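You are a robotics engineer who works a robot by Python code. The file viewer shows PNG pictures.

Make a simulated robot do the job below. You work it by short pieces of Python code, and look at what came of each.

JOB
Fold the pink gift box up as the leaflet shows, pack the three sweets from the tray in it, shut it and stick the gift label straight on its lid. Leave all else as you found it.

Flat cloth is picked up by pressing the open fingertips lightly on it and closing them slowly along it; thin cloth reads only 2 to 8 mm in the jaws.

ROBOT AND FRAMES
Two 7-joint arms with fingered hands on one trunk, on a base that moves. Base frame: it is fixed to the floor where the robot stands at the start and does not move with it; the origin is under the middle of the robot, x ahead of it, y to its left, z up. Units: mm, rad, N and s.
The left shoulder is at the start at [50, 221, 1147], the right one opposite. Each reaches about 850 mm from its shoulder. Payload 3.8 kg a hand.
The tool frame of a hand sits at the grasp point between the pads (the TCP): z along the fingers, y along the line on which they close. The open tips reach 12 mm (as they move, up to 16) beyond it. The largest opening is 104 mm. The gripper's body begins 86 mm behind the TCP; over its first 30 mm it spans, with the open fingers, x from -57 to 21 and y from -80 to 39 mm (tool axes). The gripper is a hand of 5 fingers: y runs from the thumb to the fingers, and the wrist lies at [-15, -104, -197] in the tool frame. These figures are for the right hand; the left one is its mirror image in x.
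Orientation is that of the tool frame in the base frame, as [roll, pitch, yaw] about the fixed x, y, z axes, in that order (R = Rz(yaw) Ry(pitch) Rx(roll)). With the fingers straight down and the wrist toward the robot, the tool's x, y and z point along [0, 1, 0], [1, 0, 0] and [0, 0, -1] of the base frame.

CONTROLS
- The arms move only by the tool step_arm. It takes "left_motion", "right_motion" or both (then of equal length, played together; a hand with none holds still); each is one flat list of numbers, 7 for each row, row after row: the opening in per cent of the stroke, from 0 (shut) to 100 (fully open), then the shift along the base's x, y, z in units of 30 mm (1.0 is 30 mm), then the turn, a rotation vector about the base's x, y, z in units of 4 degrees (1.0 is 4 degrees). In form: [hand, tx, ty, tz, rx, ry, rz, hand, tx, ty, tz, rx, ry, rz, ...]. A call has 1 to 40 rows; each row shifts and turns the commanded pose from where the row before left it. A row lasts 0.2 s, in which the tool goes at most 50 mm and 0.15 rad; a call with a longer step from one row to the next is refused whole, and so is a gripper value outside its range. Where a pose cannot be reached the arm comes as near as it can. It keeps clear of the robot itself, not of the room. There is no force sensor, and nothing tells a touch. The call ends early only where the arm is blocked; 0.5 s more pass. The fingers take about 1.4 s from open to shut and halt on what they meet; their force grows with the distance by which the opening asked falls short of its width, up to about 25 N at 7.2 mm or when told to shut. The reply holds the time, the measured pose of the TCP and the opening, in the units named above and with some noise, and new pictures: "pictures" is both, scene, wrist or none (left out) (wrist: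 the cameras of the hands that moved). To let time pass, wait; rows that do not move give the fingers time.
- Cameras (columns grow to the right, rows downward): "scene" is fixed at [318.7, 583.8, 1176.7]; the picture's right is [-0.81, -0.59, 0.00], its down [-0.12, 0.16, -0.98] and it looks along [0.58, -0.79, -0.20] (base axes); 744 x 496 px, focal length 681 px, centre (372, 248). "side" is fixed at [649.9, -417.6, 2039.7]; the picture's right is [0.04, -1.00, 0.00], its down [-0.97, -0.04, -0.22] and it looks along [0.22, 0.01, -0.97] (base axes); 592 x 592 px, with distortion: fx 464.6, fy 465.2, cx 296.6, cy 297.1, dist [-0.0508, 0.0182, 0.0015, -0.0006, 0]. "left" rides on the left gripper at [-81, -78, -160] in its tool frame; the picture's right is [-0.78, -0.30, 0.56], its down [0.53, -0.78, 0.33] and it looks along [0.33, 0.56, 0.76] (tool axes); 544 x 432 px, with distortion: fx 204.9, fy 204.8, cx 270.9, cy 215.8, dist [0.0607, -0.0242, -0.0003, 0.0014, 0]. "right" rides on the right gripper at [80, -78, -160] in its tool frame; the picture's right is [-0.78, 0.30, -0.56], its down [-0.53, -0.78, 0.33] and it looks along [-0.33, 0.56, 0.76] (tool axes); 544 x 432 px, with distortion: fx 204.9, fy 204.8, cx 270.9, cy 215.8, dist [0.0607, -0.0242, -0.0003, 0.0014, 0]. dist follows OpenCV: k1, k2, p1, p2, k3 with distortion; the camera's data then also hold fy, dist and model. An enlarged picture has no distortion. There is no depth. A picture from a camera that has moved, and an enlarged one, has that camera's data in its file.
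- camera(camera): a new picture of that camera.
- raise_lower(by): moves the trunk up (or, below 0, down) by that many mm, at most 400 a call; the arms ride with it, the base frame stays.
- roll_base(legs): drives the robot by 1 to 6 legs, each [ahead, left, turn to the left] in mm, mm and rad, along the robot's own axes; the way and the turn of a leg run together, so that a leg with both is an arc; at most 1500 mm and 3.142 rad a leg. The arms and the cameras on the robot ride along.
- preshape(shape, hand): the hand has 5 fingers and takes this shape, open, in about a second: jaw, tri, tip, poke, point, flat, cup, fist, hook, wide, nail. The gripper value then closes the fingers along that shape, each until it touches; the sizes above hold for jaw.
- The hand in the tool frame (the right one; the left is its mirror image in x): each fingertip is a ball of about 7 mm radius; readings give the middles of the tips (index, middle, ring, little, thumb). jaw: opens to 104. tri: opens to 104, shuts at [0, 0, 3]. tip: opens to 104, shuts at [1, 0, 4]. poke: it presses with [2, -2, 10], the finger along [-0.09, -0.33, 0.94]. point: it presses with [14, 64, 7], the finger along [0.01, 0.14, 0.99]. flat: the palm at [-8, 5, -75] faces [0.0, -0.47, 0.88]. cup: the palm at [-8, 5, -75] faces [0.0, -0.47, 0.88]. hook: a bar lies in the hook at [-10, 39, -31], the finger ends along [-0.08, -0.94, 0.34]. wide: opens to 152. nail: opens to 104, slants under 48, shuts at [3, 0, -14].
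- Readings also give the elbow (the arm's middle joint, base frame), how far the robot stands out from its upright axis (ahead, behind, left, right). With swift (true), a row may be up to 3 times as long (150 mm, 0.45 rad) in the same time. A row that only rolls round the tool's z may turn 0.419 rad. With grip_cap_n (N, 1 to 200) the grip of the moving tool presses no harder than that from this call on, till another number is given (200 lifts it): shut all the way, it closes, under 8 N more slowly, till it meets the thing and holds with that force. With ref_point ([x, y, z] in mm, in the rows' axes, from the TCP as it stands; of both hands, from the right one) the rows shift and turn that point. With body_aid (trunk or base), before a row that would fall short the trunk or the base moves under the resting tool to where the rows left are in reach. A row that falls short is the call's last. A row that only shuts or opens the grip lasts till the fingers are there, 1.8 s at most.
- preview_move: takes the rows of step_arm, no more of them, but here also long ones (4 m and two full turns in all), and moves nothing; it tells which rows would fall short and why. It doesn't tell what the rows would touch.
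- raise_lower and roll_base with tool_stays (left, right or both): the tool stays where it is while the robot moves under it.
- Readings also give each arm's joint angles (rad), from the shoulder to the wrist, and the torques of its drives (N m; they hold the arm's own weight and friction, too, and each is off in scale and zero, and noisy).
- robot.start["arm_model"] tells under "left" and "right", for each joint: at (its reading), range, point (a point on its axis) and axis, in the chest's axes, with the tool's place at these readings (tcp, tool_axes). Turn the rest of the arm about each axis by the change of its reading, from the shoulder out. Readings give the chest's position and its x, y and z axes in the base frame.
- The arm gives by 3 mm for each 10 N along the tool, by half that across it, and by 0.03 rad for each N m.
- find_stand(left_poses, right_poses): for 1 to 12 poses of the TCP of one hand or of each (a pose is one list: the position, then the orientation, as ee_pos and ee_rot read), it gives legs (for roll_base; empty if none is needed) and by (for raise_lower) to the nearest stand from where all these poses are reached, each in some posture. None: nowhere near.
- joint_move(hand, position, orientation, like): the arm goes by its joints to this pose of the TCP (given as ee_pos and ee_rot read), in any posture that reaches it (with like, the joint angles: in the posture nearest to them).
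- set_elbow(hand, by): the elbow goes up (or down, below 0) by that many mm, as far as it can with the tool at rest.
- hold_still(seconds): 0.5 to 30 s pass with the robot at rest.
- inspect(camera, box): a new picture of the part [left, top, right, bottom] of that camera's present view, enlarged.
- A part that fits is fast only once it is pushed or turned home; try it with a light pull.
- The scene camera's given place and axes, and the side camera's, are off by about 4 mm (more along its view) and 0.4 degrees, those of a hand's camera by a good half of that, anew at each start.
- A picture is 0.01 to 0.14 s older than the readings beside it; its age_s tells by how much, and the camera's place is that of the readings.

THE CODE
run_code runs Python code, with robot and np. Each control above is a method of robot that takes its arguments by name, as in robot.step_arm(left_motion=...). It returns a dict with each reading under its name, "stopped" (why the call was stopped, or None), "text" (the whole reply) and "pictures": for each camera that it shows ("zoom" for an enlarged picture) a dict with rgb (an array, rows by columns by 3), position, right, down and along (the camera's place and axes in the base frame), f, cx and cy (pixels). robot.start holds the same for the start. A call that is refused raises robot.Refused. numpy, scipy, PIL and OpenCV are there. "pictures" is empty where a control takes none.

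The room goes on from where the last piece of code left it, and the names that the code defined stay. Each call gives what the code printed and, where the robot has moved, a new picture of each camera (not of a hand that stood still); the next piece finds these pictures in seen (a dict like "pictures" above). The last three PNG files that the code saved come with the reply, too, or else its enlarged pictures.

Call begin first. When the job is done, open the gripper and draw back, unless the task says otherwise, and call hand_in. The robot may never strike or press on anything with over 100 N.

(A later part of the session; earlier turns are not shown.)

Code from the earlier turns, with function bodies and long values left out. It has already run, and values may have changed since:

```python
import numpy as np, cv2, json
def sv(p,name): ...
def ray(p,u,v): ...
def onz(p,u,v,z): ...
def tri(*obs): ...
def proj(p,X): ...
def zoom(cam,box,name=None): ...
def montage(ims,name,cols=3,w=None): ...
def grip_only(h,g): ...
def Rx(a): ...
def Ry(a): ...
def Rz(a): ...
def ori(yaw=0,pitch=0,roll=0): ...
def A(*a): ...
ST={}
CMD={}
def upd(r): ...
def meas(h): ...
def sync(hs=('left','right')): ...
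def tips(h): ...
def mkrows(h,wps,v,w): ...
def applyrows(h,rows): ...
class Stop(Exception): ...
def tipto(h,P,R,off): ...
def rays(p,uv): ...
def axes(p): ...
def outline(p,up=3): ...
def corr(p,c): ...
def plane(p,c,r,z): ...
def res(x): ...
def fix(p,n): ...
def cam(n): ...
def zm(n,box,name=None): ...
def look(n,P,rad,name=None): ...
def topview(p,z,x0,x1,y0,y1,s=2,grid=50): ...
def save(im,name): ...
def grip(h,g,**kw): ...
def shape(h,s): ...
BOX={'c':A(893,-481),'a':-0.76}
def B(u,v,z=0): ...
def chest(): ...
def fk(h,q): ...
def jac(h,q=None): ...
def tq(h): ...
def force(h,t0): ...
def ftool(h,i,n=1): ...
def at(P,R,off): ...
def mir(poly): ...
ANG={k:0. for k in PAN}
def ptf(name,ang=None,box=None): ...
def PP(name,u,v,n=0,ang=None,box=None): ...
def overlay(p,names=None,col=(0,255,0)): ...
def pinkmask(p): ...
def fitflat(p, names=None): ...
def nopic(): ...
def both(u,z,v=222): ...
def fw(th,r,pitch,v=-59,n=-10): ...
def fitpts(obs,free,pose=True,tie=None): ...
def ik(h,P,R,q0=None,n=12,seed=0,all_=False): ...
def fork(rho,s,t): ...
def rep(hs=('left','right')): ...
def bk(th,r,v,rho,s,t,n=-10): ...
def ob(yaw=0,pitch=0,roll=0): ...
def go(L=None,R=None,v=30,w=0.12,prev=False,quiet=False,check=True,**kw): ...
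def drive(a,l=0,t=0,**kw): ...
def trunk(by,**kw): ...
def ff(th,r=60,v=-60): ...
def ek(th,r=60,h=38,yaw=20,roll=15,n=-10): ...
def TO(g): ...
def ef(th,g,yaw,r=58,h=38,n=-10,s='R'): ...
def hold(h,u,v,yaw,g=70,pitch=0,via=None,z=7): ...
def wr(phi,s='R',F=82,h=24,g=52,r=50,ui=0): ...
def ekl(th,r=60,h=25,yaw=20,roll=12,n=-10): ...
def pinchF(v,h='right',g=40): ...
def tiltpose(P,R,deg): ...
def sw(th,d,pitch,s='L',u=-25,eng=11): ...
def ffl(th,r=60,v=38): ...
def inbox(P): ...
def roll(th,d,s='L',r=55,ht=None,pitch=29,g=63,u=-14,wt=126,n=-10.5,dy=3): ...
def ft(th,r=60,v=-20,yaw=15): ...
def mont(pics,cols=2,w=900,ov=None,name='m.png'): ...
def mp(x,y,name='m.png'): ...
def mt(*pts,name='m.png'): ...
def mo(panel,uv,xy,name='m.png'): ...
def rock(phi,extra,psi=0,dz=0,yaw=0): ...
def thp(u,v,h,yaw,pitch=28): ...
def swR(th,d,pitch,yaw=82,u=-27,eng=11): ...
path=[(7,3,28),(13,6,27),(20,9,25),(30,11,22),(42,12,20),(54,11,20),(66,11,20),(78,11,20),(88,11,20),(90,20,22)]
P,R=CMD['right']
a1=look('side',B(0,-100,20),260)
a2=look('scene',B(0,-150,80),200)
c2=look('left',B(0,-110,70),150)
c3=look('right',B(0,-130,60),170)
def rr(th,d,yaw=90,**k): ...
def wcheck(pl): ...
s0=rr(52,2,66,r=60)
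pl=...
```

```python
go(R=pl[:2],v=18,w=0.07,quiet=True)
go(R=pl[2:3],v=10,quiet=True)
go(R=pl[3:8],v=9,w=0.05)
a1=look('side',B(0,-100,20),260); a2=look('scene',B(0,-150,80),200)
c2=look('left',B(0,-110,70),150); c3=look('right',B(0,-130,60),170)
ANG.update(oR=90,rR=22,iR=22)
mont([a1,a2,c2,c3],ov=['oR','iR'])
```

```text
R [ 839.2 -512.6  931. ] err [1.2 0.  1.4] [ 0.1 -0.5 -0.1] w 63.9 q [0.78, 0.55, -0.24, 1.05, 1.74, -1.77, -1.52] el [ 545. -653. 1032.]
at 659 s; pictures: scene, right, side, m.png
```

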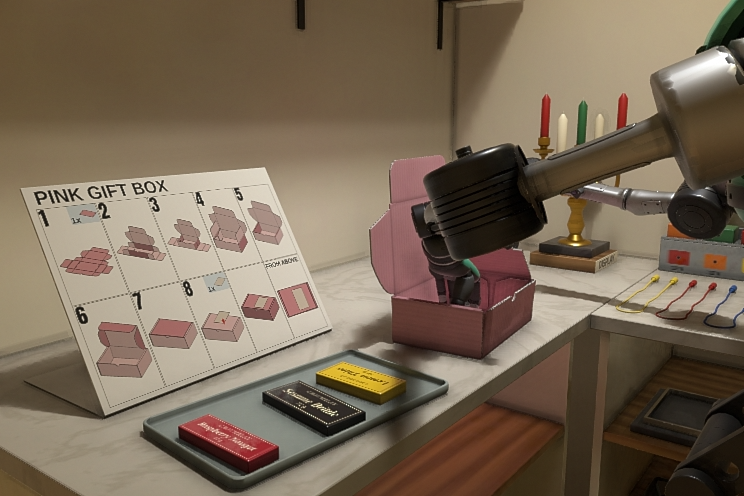

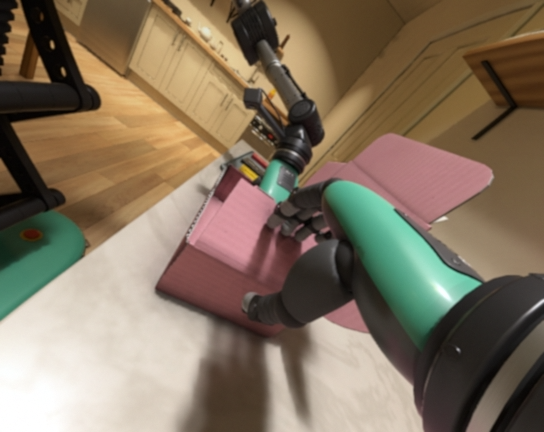

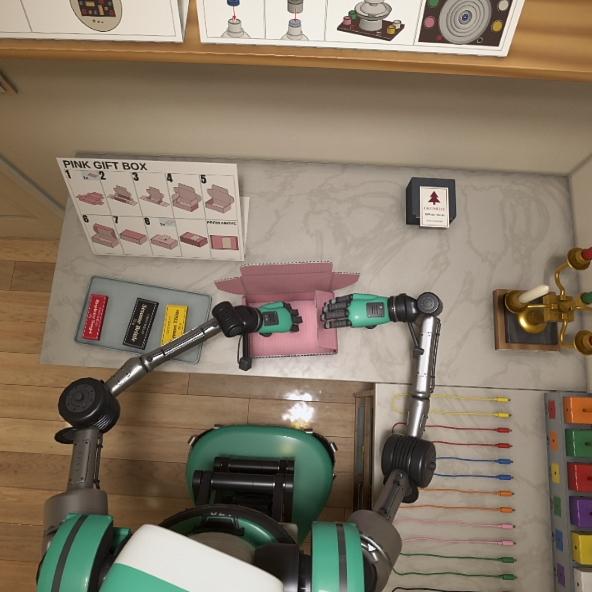

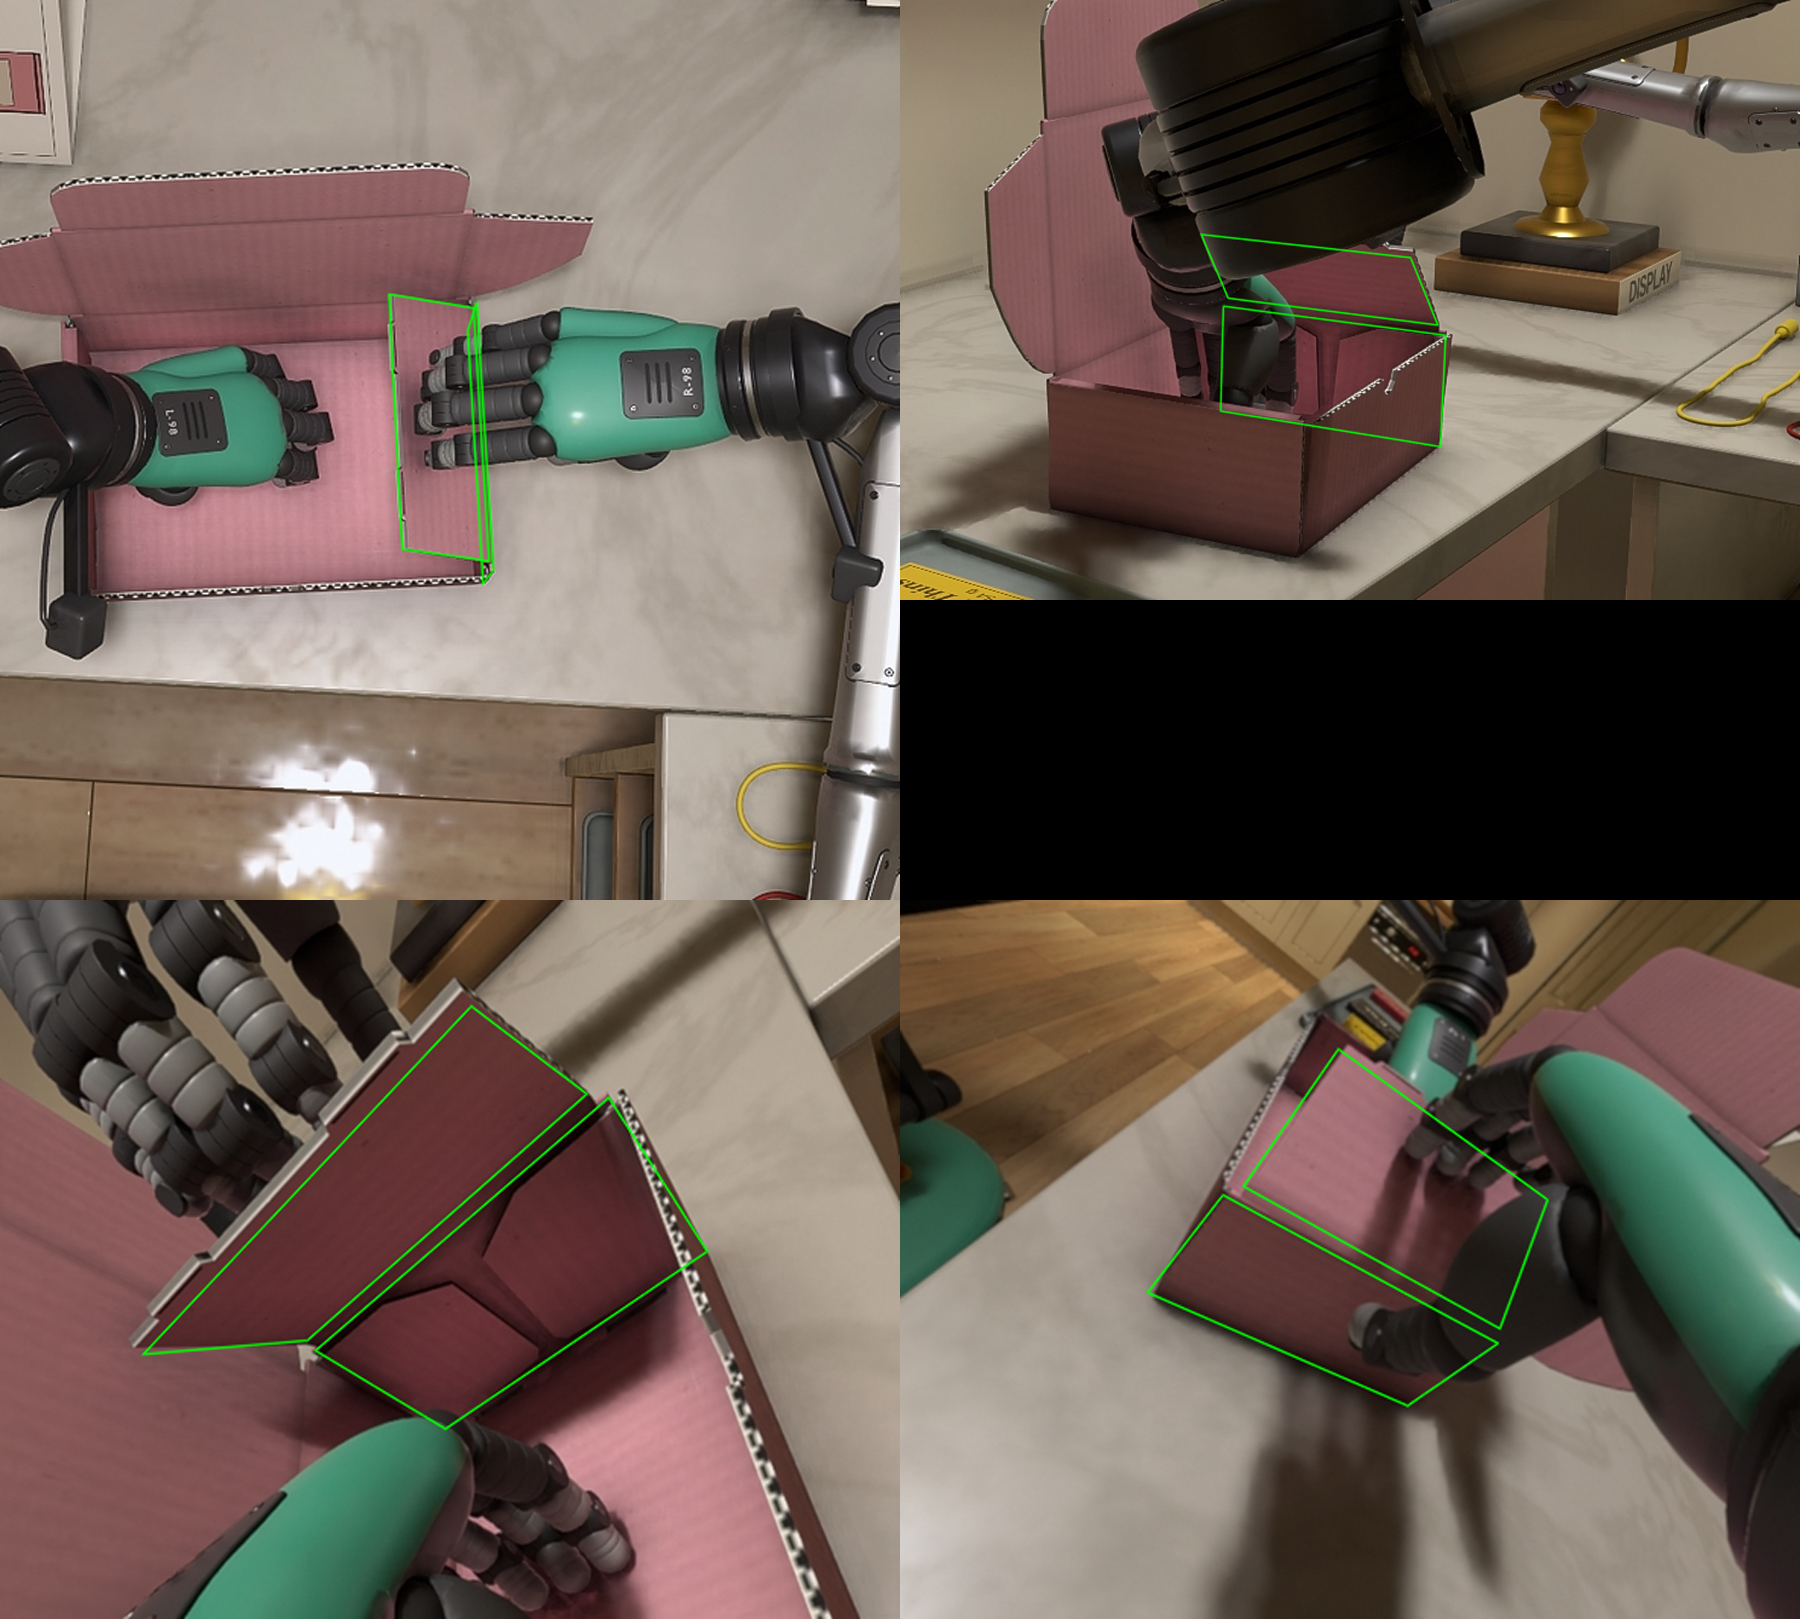

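```python
st2=[rr(90,d,ht=h) for d,h in [(51,46),(57,42),(63,38),(68,35),(72,32),(76,30),(80,28)]]
for p in [rr(90,33),rr(90,45)]+st2: print(inbox(p[0]),round(p[2]),inbox(p[0]+p[1]@A(0,-8-.52*p[2],3)))
go(R=[rr(90,33),rr(90,45)]+st2[:3],v=7,w=0.05,grip_cap_n=25)
a1=look('side',B(0,-100,20),200); a2=look('scene',B(0,-100,60),150)
c2=look('left',B(0,-100,40),130); c3=look('right',B(0,-110,40),150)
ANG.update(oR=90,rR=63,iR=63)
mont([a1,a2,c2,c3],ov=['oR','iR'])
```

```text
[ -14.  -102.9   95.6] 63 [ -14.  -137.1   73.2]
[-14.  -92.8  73.2] 63 [ -14.  -127.    50.8]
[-14.  -91.9  65. ] 61 [ -14.  -127.3   46.5]
[-14.  -92.   57.1] 58 [ -14.  -127.3   42.6]
[-14.  -93.4  49.3] 52 [ -14.  -127.2   38.8]
[-14.  -95.4  43.4] 47 [ -14.  -127.1   35.8]
[-14.  -97.6  38.7] 42 [ -14.  -127.1   32.9]
[ -14.  -100.2   34.8] 36 [ -14. -127.   31.]
[ -14.  -103.1   31.3] 30 [ -14. -127.   29.]
R [ 836.6 -486.3  870. ] err [0.7 0.4 2.2] [ 0.2 -0.   0.2] w 49.2 q [0.74, 0.55, -0.4, 1.19, 1.54, -1.62, -1.46] el [ 537. -646. 1023.]
at 662 s; pictures: scene, right, side, m.png
```

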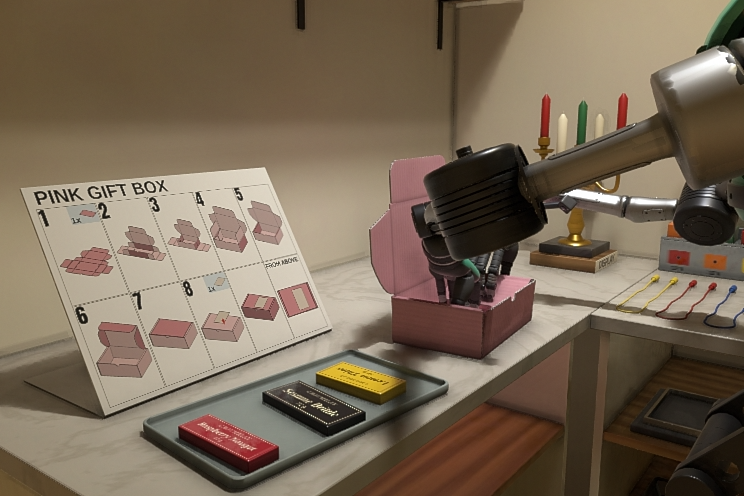

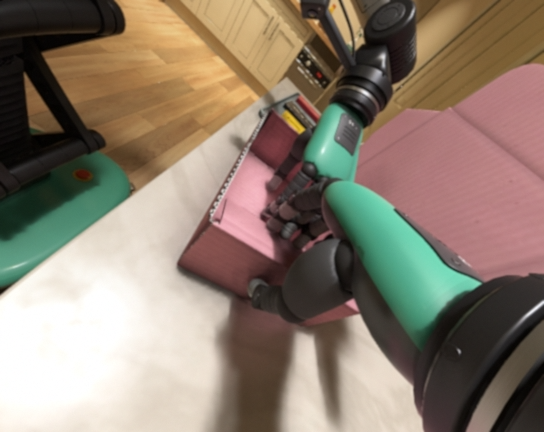

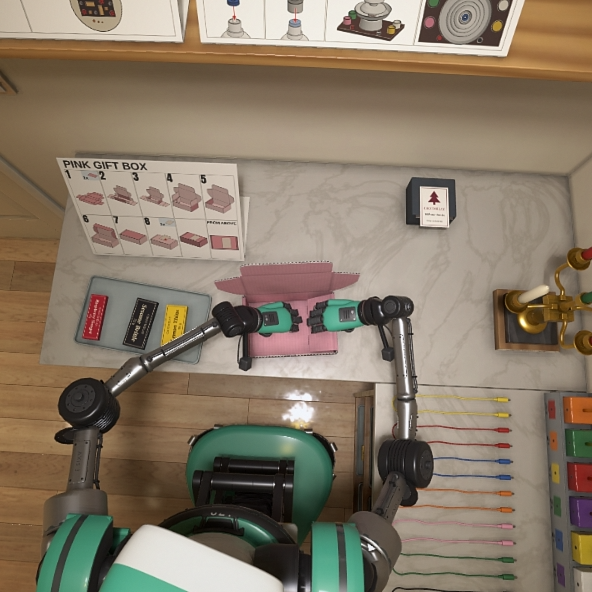

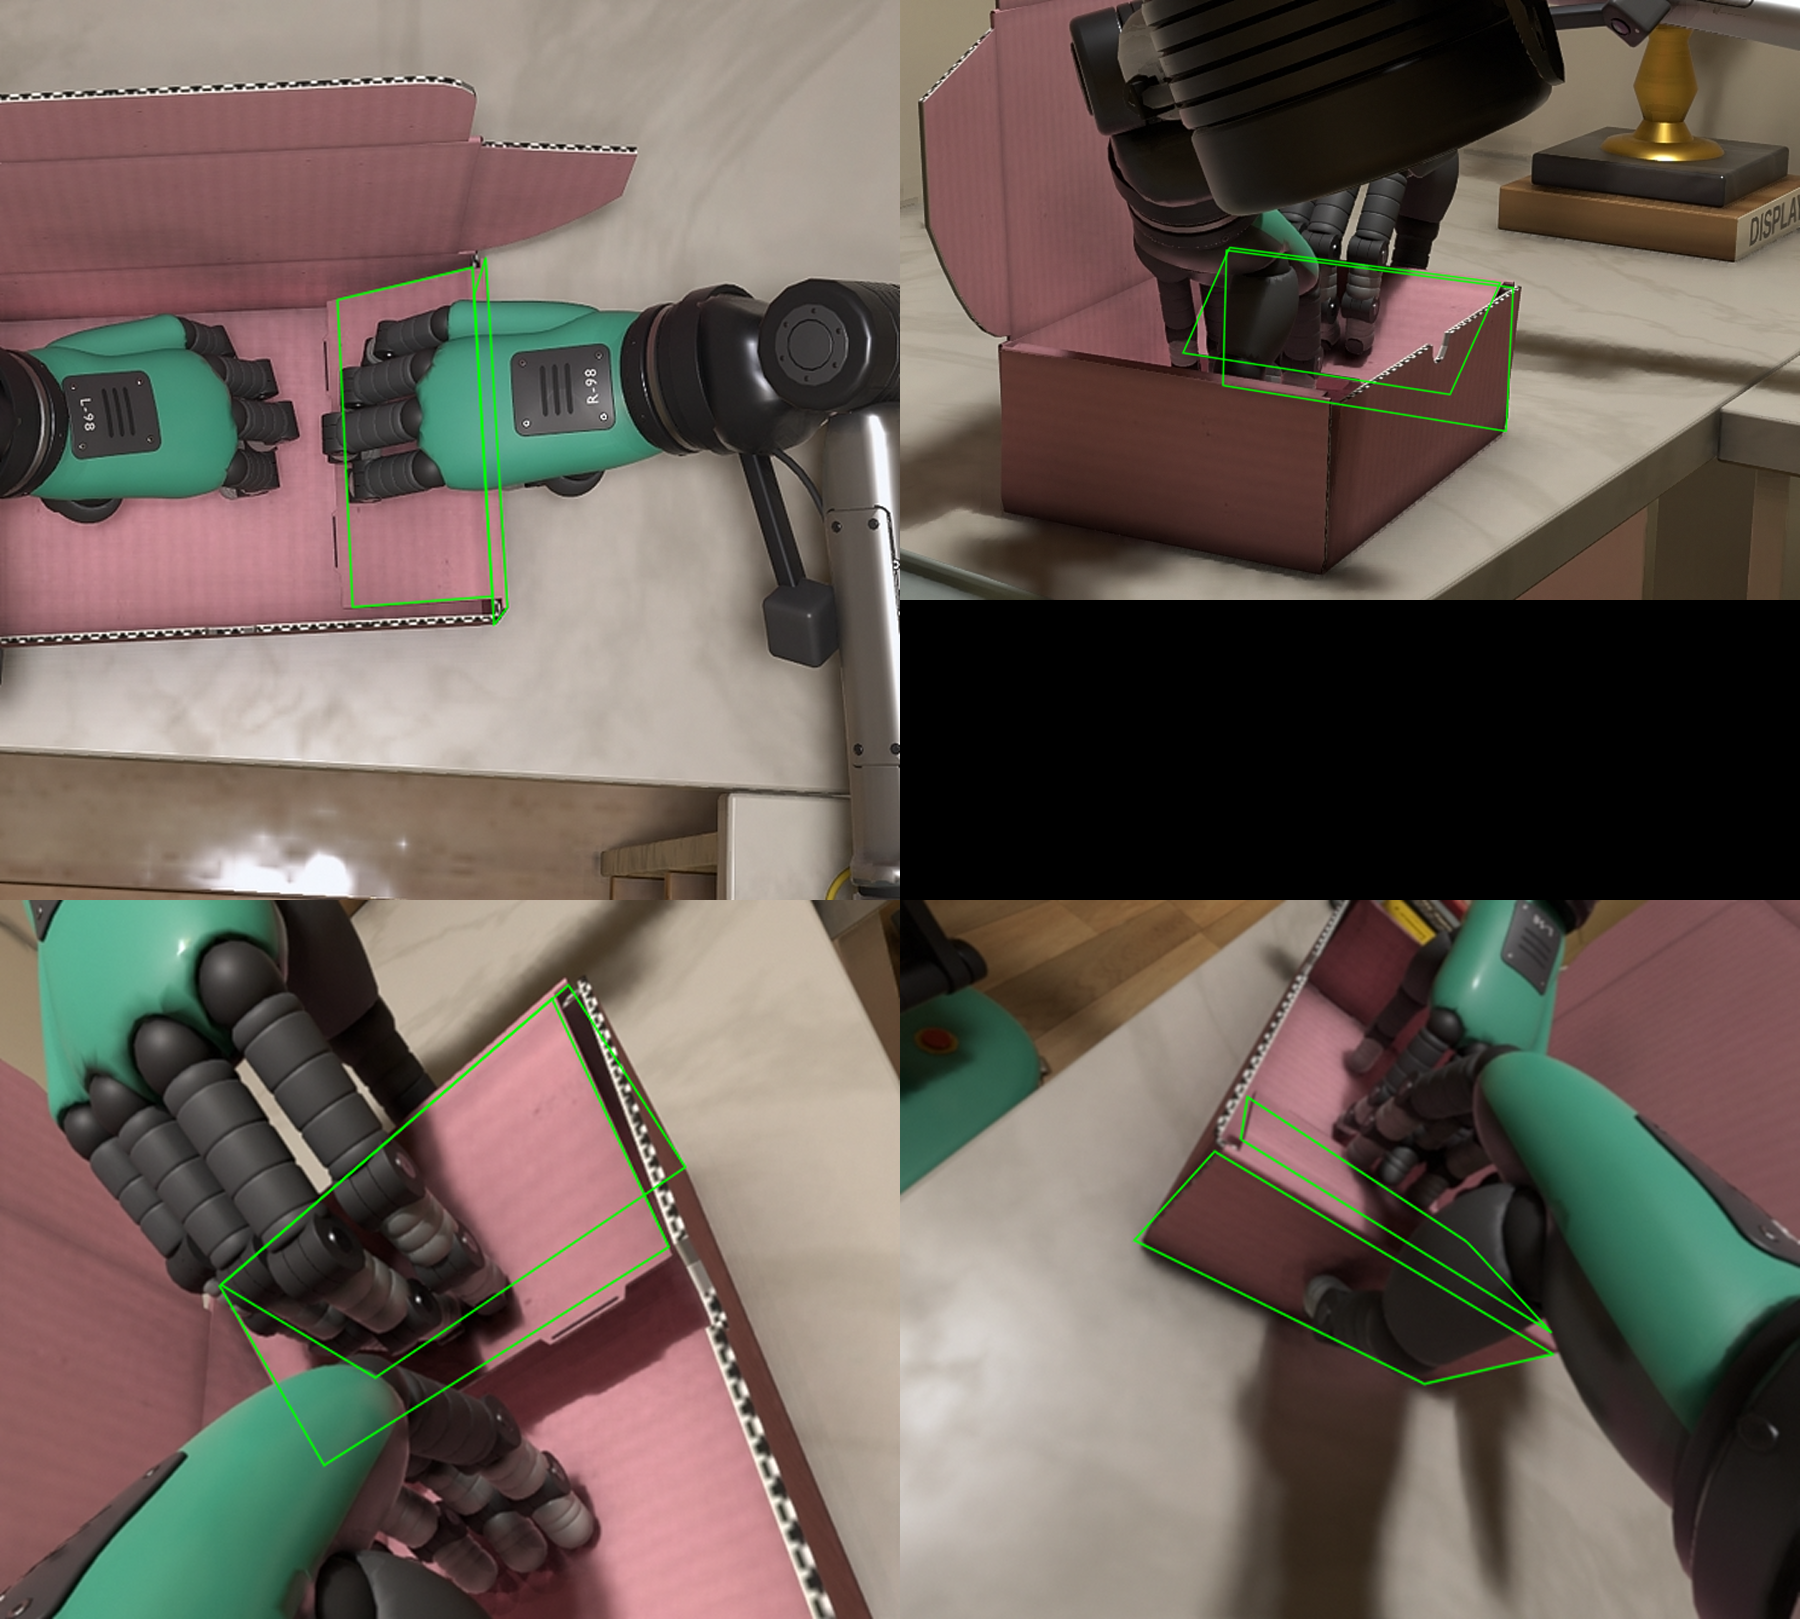

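```python
p85=rr(90,85,ht=28); p90=rr(90,90,ht=28)
print(inbox(p85[0]),p85[2],inbox(p90[0]),p90[2])
go(R=st2[3:]+[p85],v=3,w=0.04)
c1=look('left',B(0,-100,30),110)
go(R=[p90,1,(p90[0],p90[1],0),3],v=3,w=0.04)
a1=look('side',B(0,-100,20),130); a2=look('scene',B(0,-100,60),150)
c2=look('left',B(0,-100,30),110); c3=look('right',B(0,-110,40),150)
ANG.update(oR=90,rR=90,iR=90)
mont([a1,c1,c2,c3])
```

```text
[ -14.  -106.9   28.8] 22.487871539441628 [ -14.  -110.9   27. ] 14.514108703800325
R [ 839.  -499.6  850.6] err [2.  0.5 3.3] [ 1.  -0.3  0.4] w 26.3 q [0.78, 0.57, -0.57, 1.32, 1.26, -1.6, -1.3] el [ 543. -652. 1031.]
R [ 838.4 -505.1  849.5] err [ 1.  -0.9  4. ] [ 0.5 -0.1 -0. ] w 18.0 q [0.82, 0.57, -0.66, 1.37, 1.13, -1.62, -1.21] el [ 548. -646. 1035.]
at 668 s; pictures: scene, right, side, m.png
```

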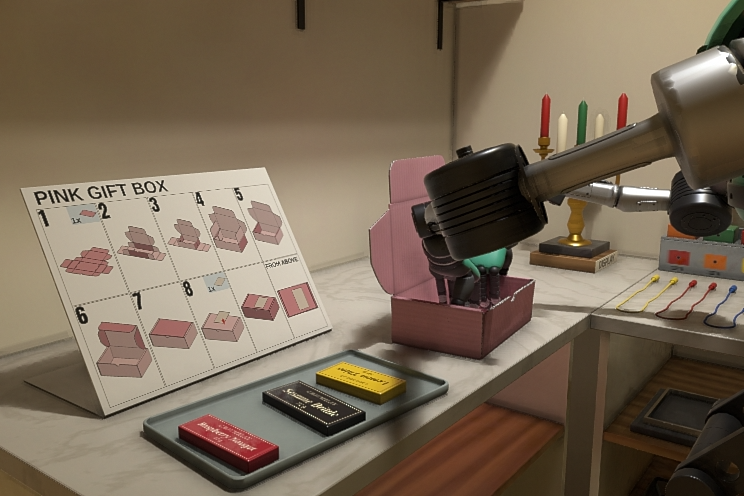

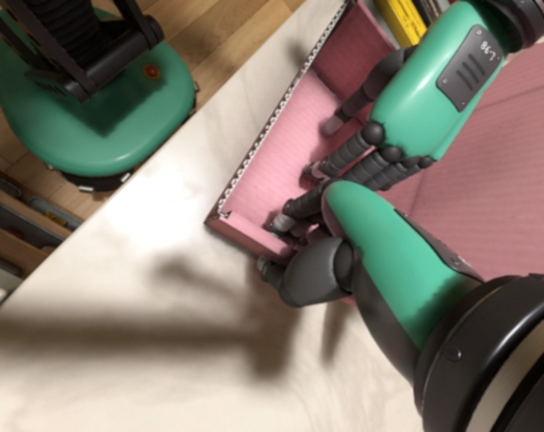

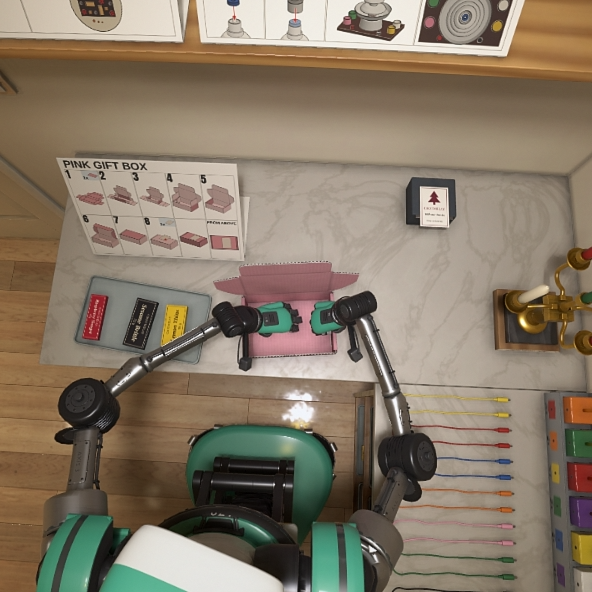

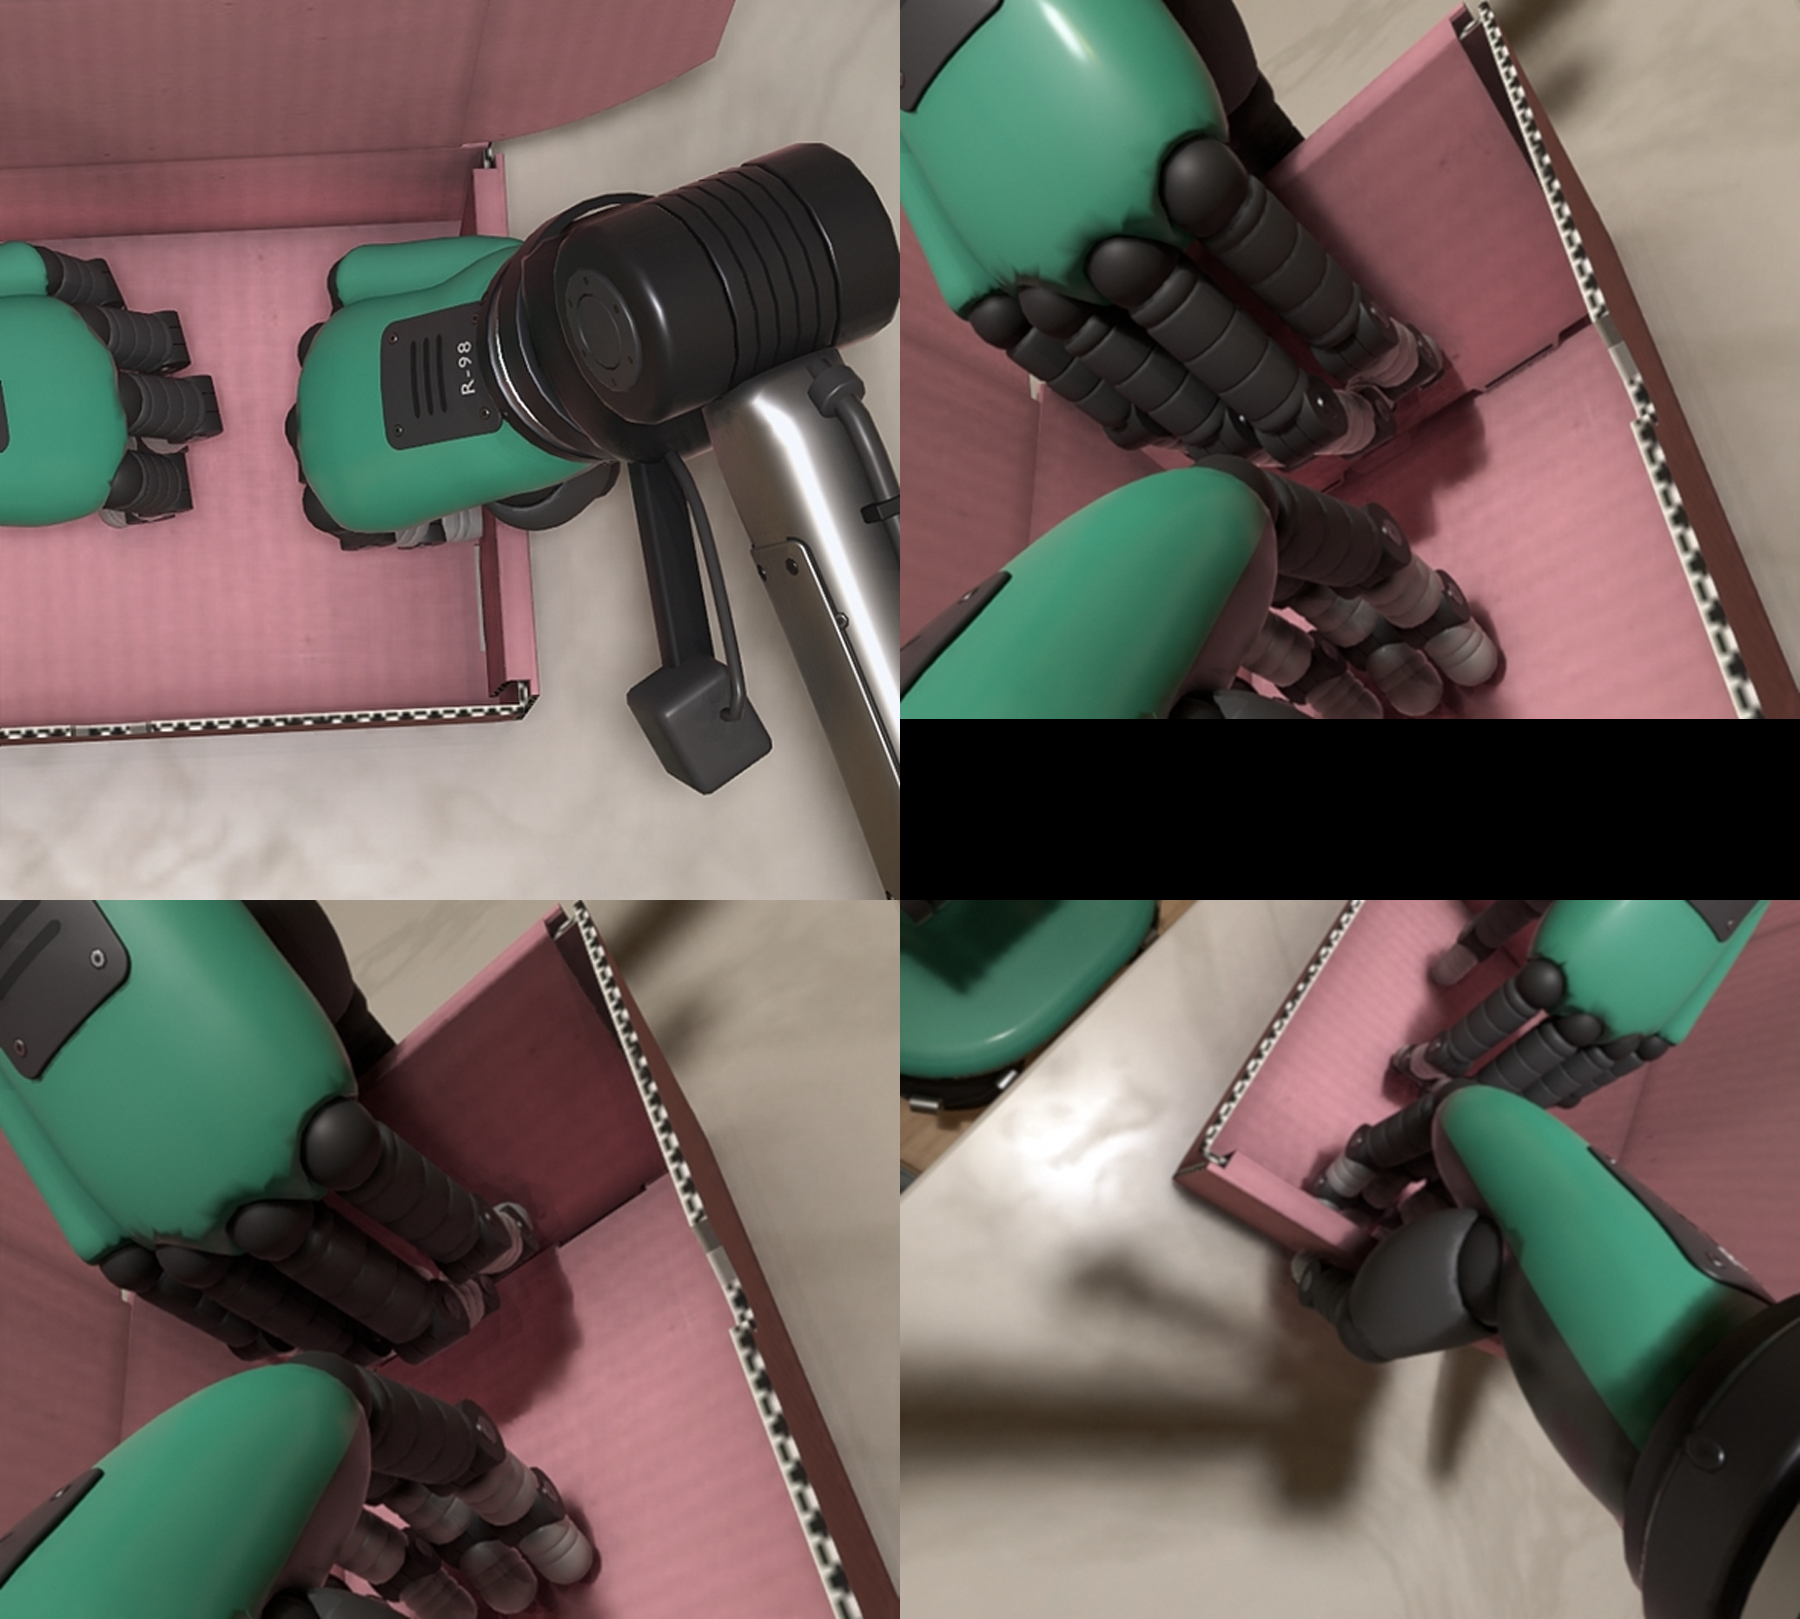

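```python
Pt=B(-40,-109,4)
c0=look('left',Pt,40); s0=look('side',Pt,55)
print(ST['right_fingertips'], [inbox(t) for t in tips('right')])
go(R=[(p90[0]+Rz(BOX['a'])@A(0,6,3),p90[1],35),3],v=3)
c1=look('left',Pt,40); s1=look('side',Pt,55)
print([inbox(t) for t in tips('right')])
mont([c0,s0,c1,s1],w=800)
```

```text
[[5.3, 12.0, 1.9], [-9.0, 13.7, 2.5], [-26.8, 13.4, -0.6], [-42.8, 16.5, -11.5], [-0.2, -6.9, 0.2]] [array([ -18.3, -101.2,   25.4]), array([ -4. , -99.8,  24.3]), array([ 13.8, -99.1,  27.4]), array([ 29.7, -92.7,  36.8]), array([ -12.8, -118.6,   33. ])]
R [ 837.8 -498.8  849.2] err [ 0.9 -0.6  0.7] [0.2 0.  0. ] w 35.6 q [0.82, 0.56, -0.66, 1.38, 1.12, -1.62, -1.19] el [ 548. -646. 1037.]
[array([-19.2, -82.6,  18.9]), array([ -2.3, -83.3,  19.4]), array([ 14.2, -81.1,  21.3]), array([ 28.7, -75.3,  32.7]), array([ -13.3, -131.9,   36.8])]
at 670 s; pictures: scene, right, side, m.png
```

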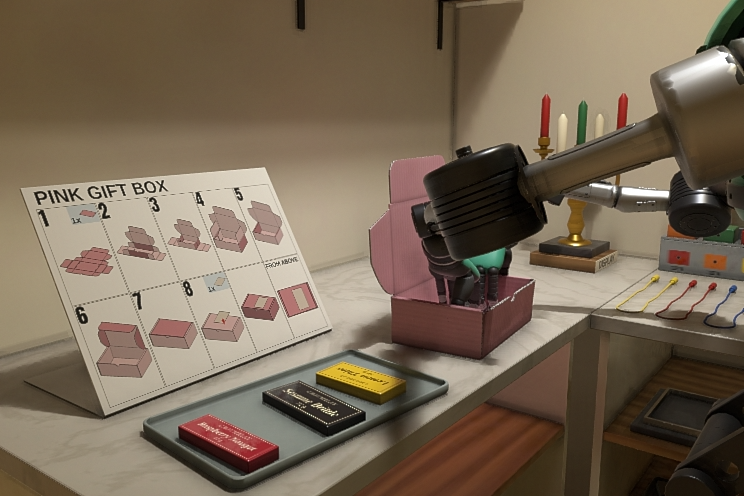

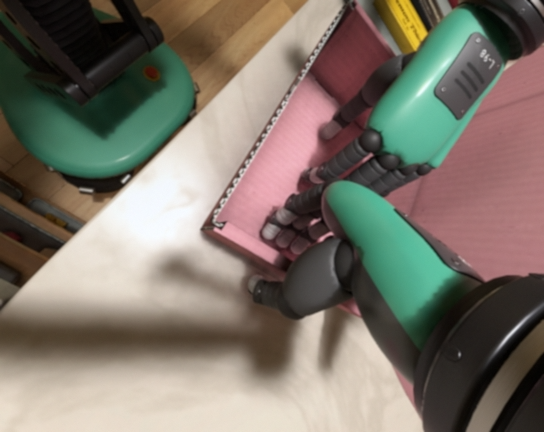

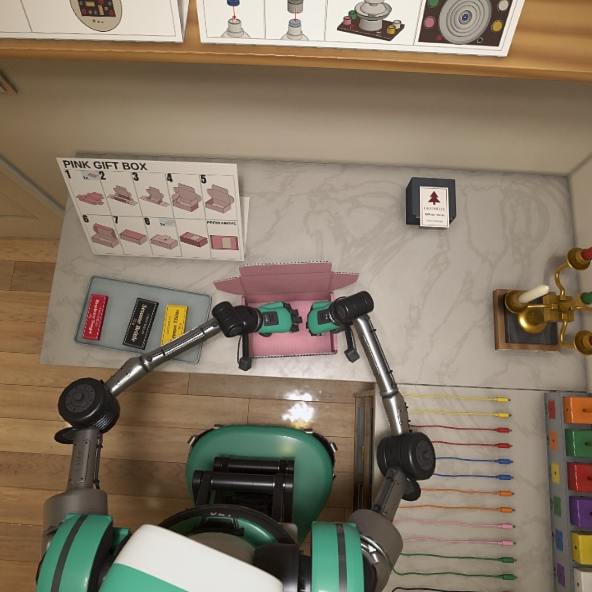

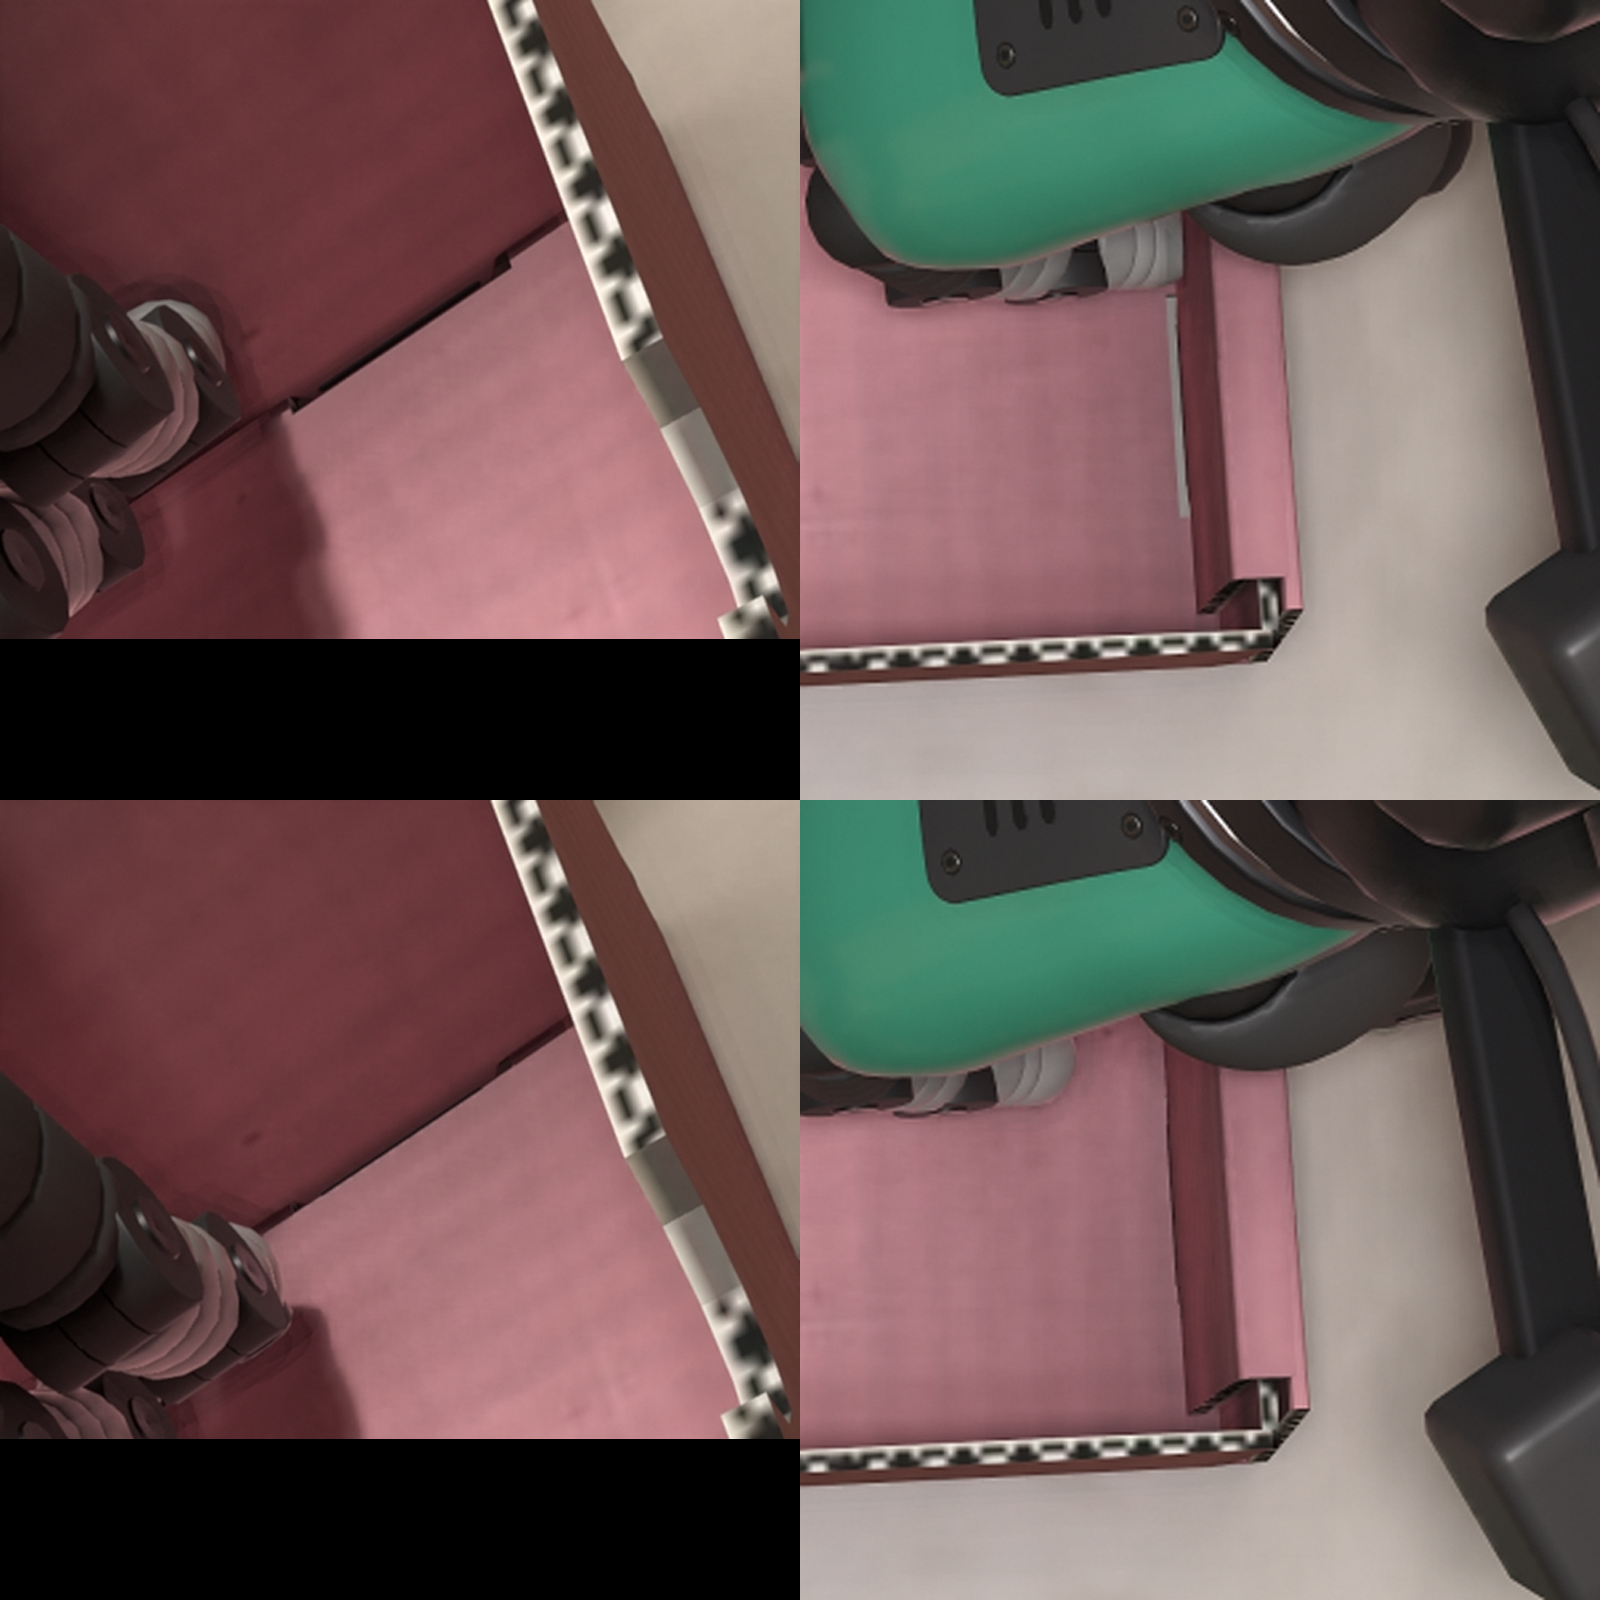

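```python
P,R=CMD['right']
go(R=[(P+A(0,0,100),ob(90,-5))],v=14,quiet=True)
cA=look('left',B(0,-109,25),100)
PL,RL=CMD['left']
go(L=[(PL+A(0,0,20),RL),(PL+A(0,0,120),RL),(B(-20,190,150),ob(-60,10))],R=[(B(-20,-60,135),ob(80,10))],v=20)
cB=look('right',B(0,109,25),100)
go(R=[(B(-40,-230,150),ob(50,10))],v=25,quiet=True)
a1=look('side',B(0,0,20),190); a2=look('scene',B(0,0,60),200)
mont([cA,cB,a1,a2])
```

```text
L [ 808.  -206.   969.7] err [ 0.9 -1.3  1.2] [ 0.  -0.  -0.4] w 51.9 q [1.29, 1.01, -1.35, 1.99, 1.38, -0.75, -0.02] el [ 534.  165. 1151.]
R [ 828.2 -451.6  953.6] err [0.9 2.3 0.1] [0.2 0.  0.2] w 35.1 q [0.7, 0.58, -0.33, 1.55, 1.48, -1.59, -1.03] el [ 527. -658. 1023.]
at 678 s; pictures: scene, right, left, side, m.png
```

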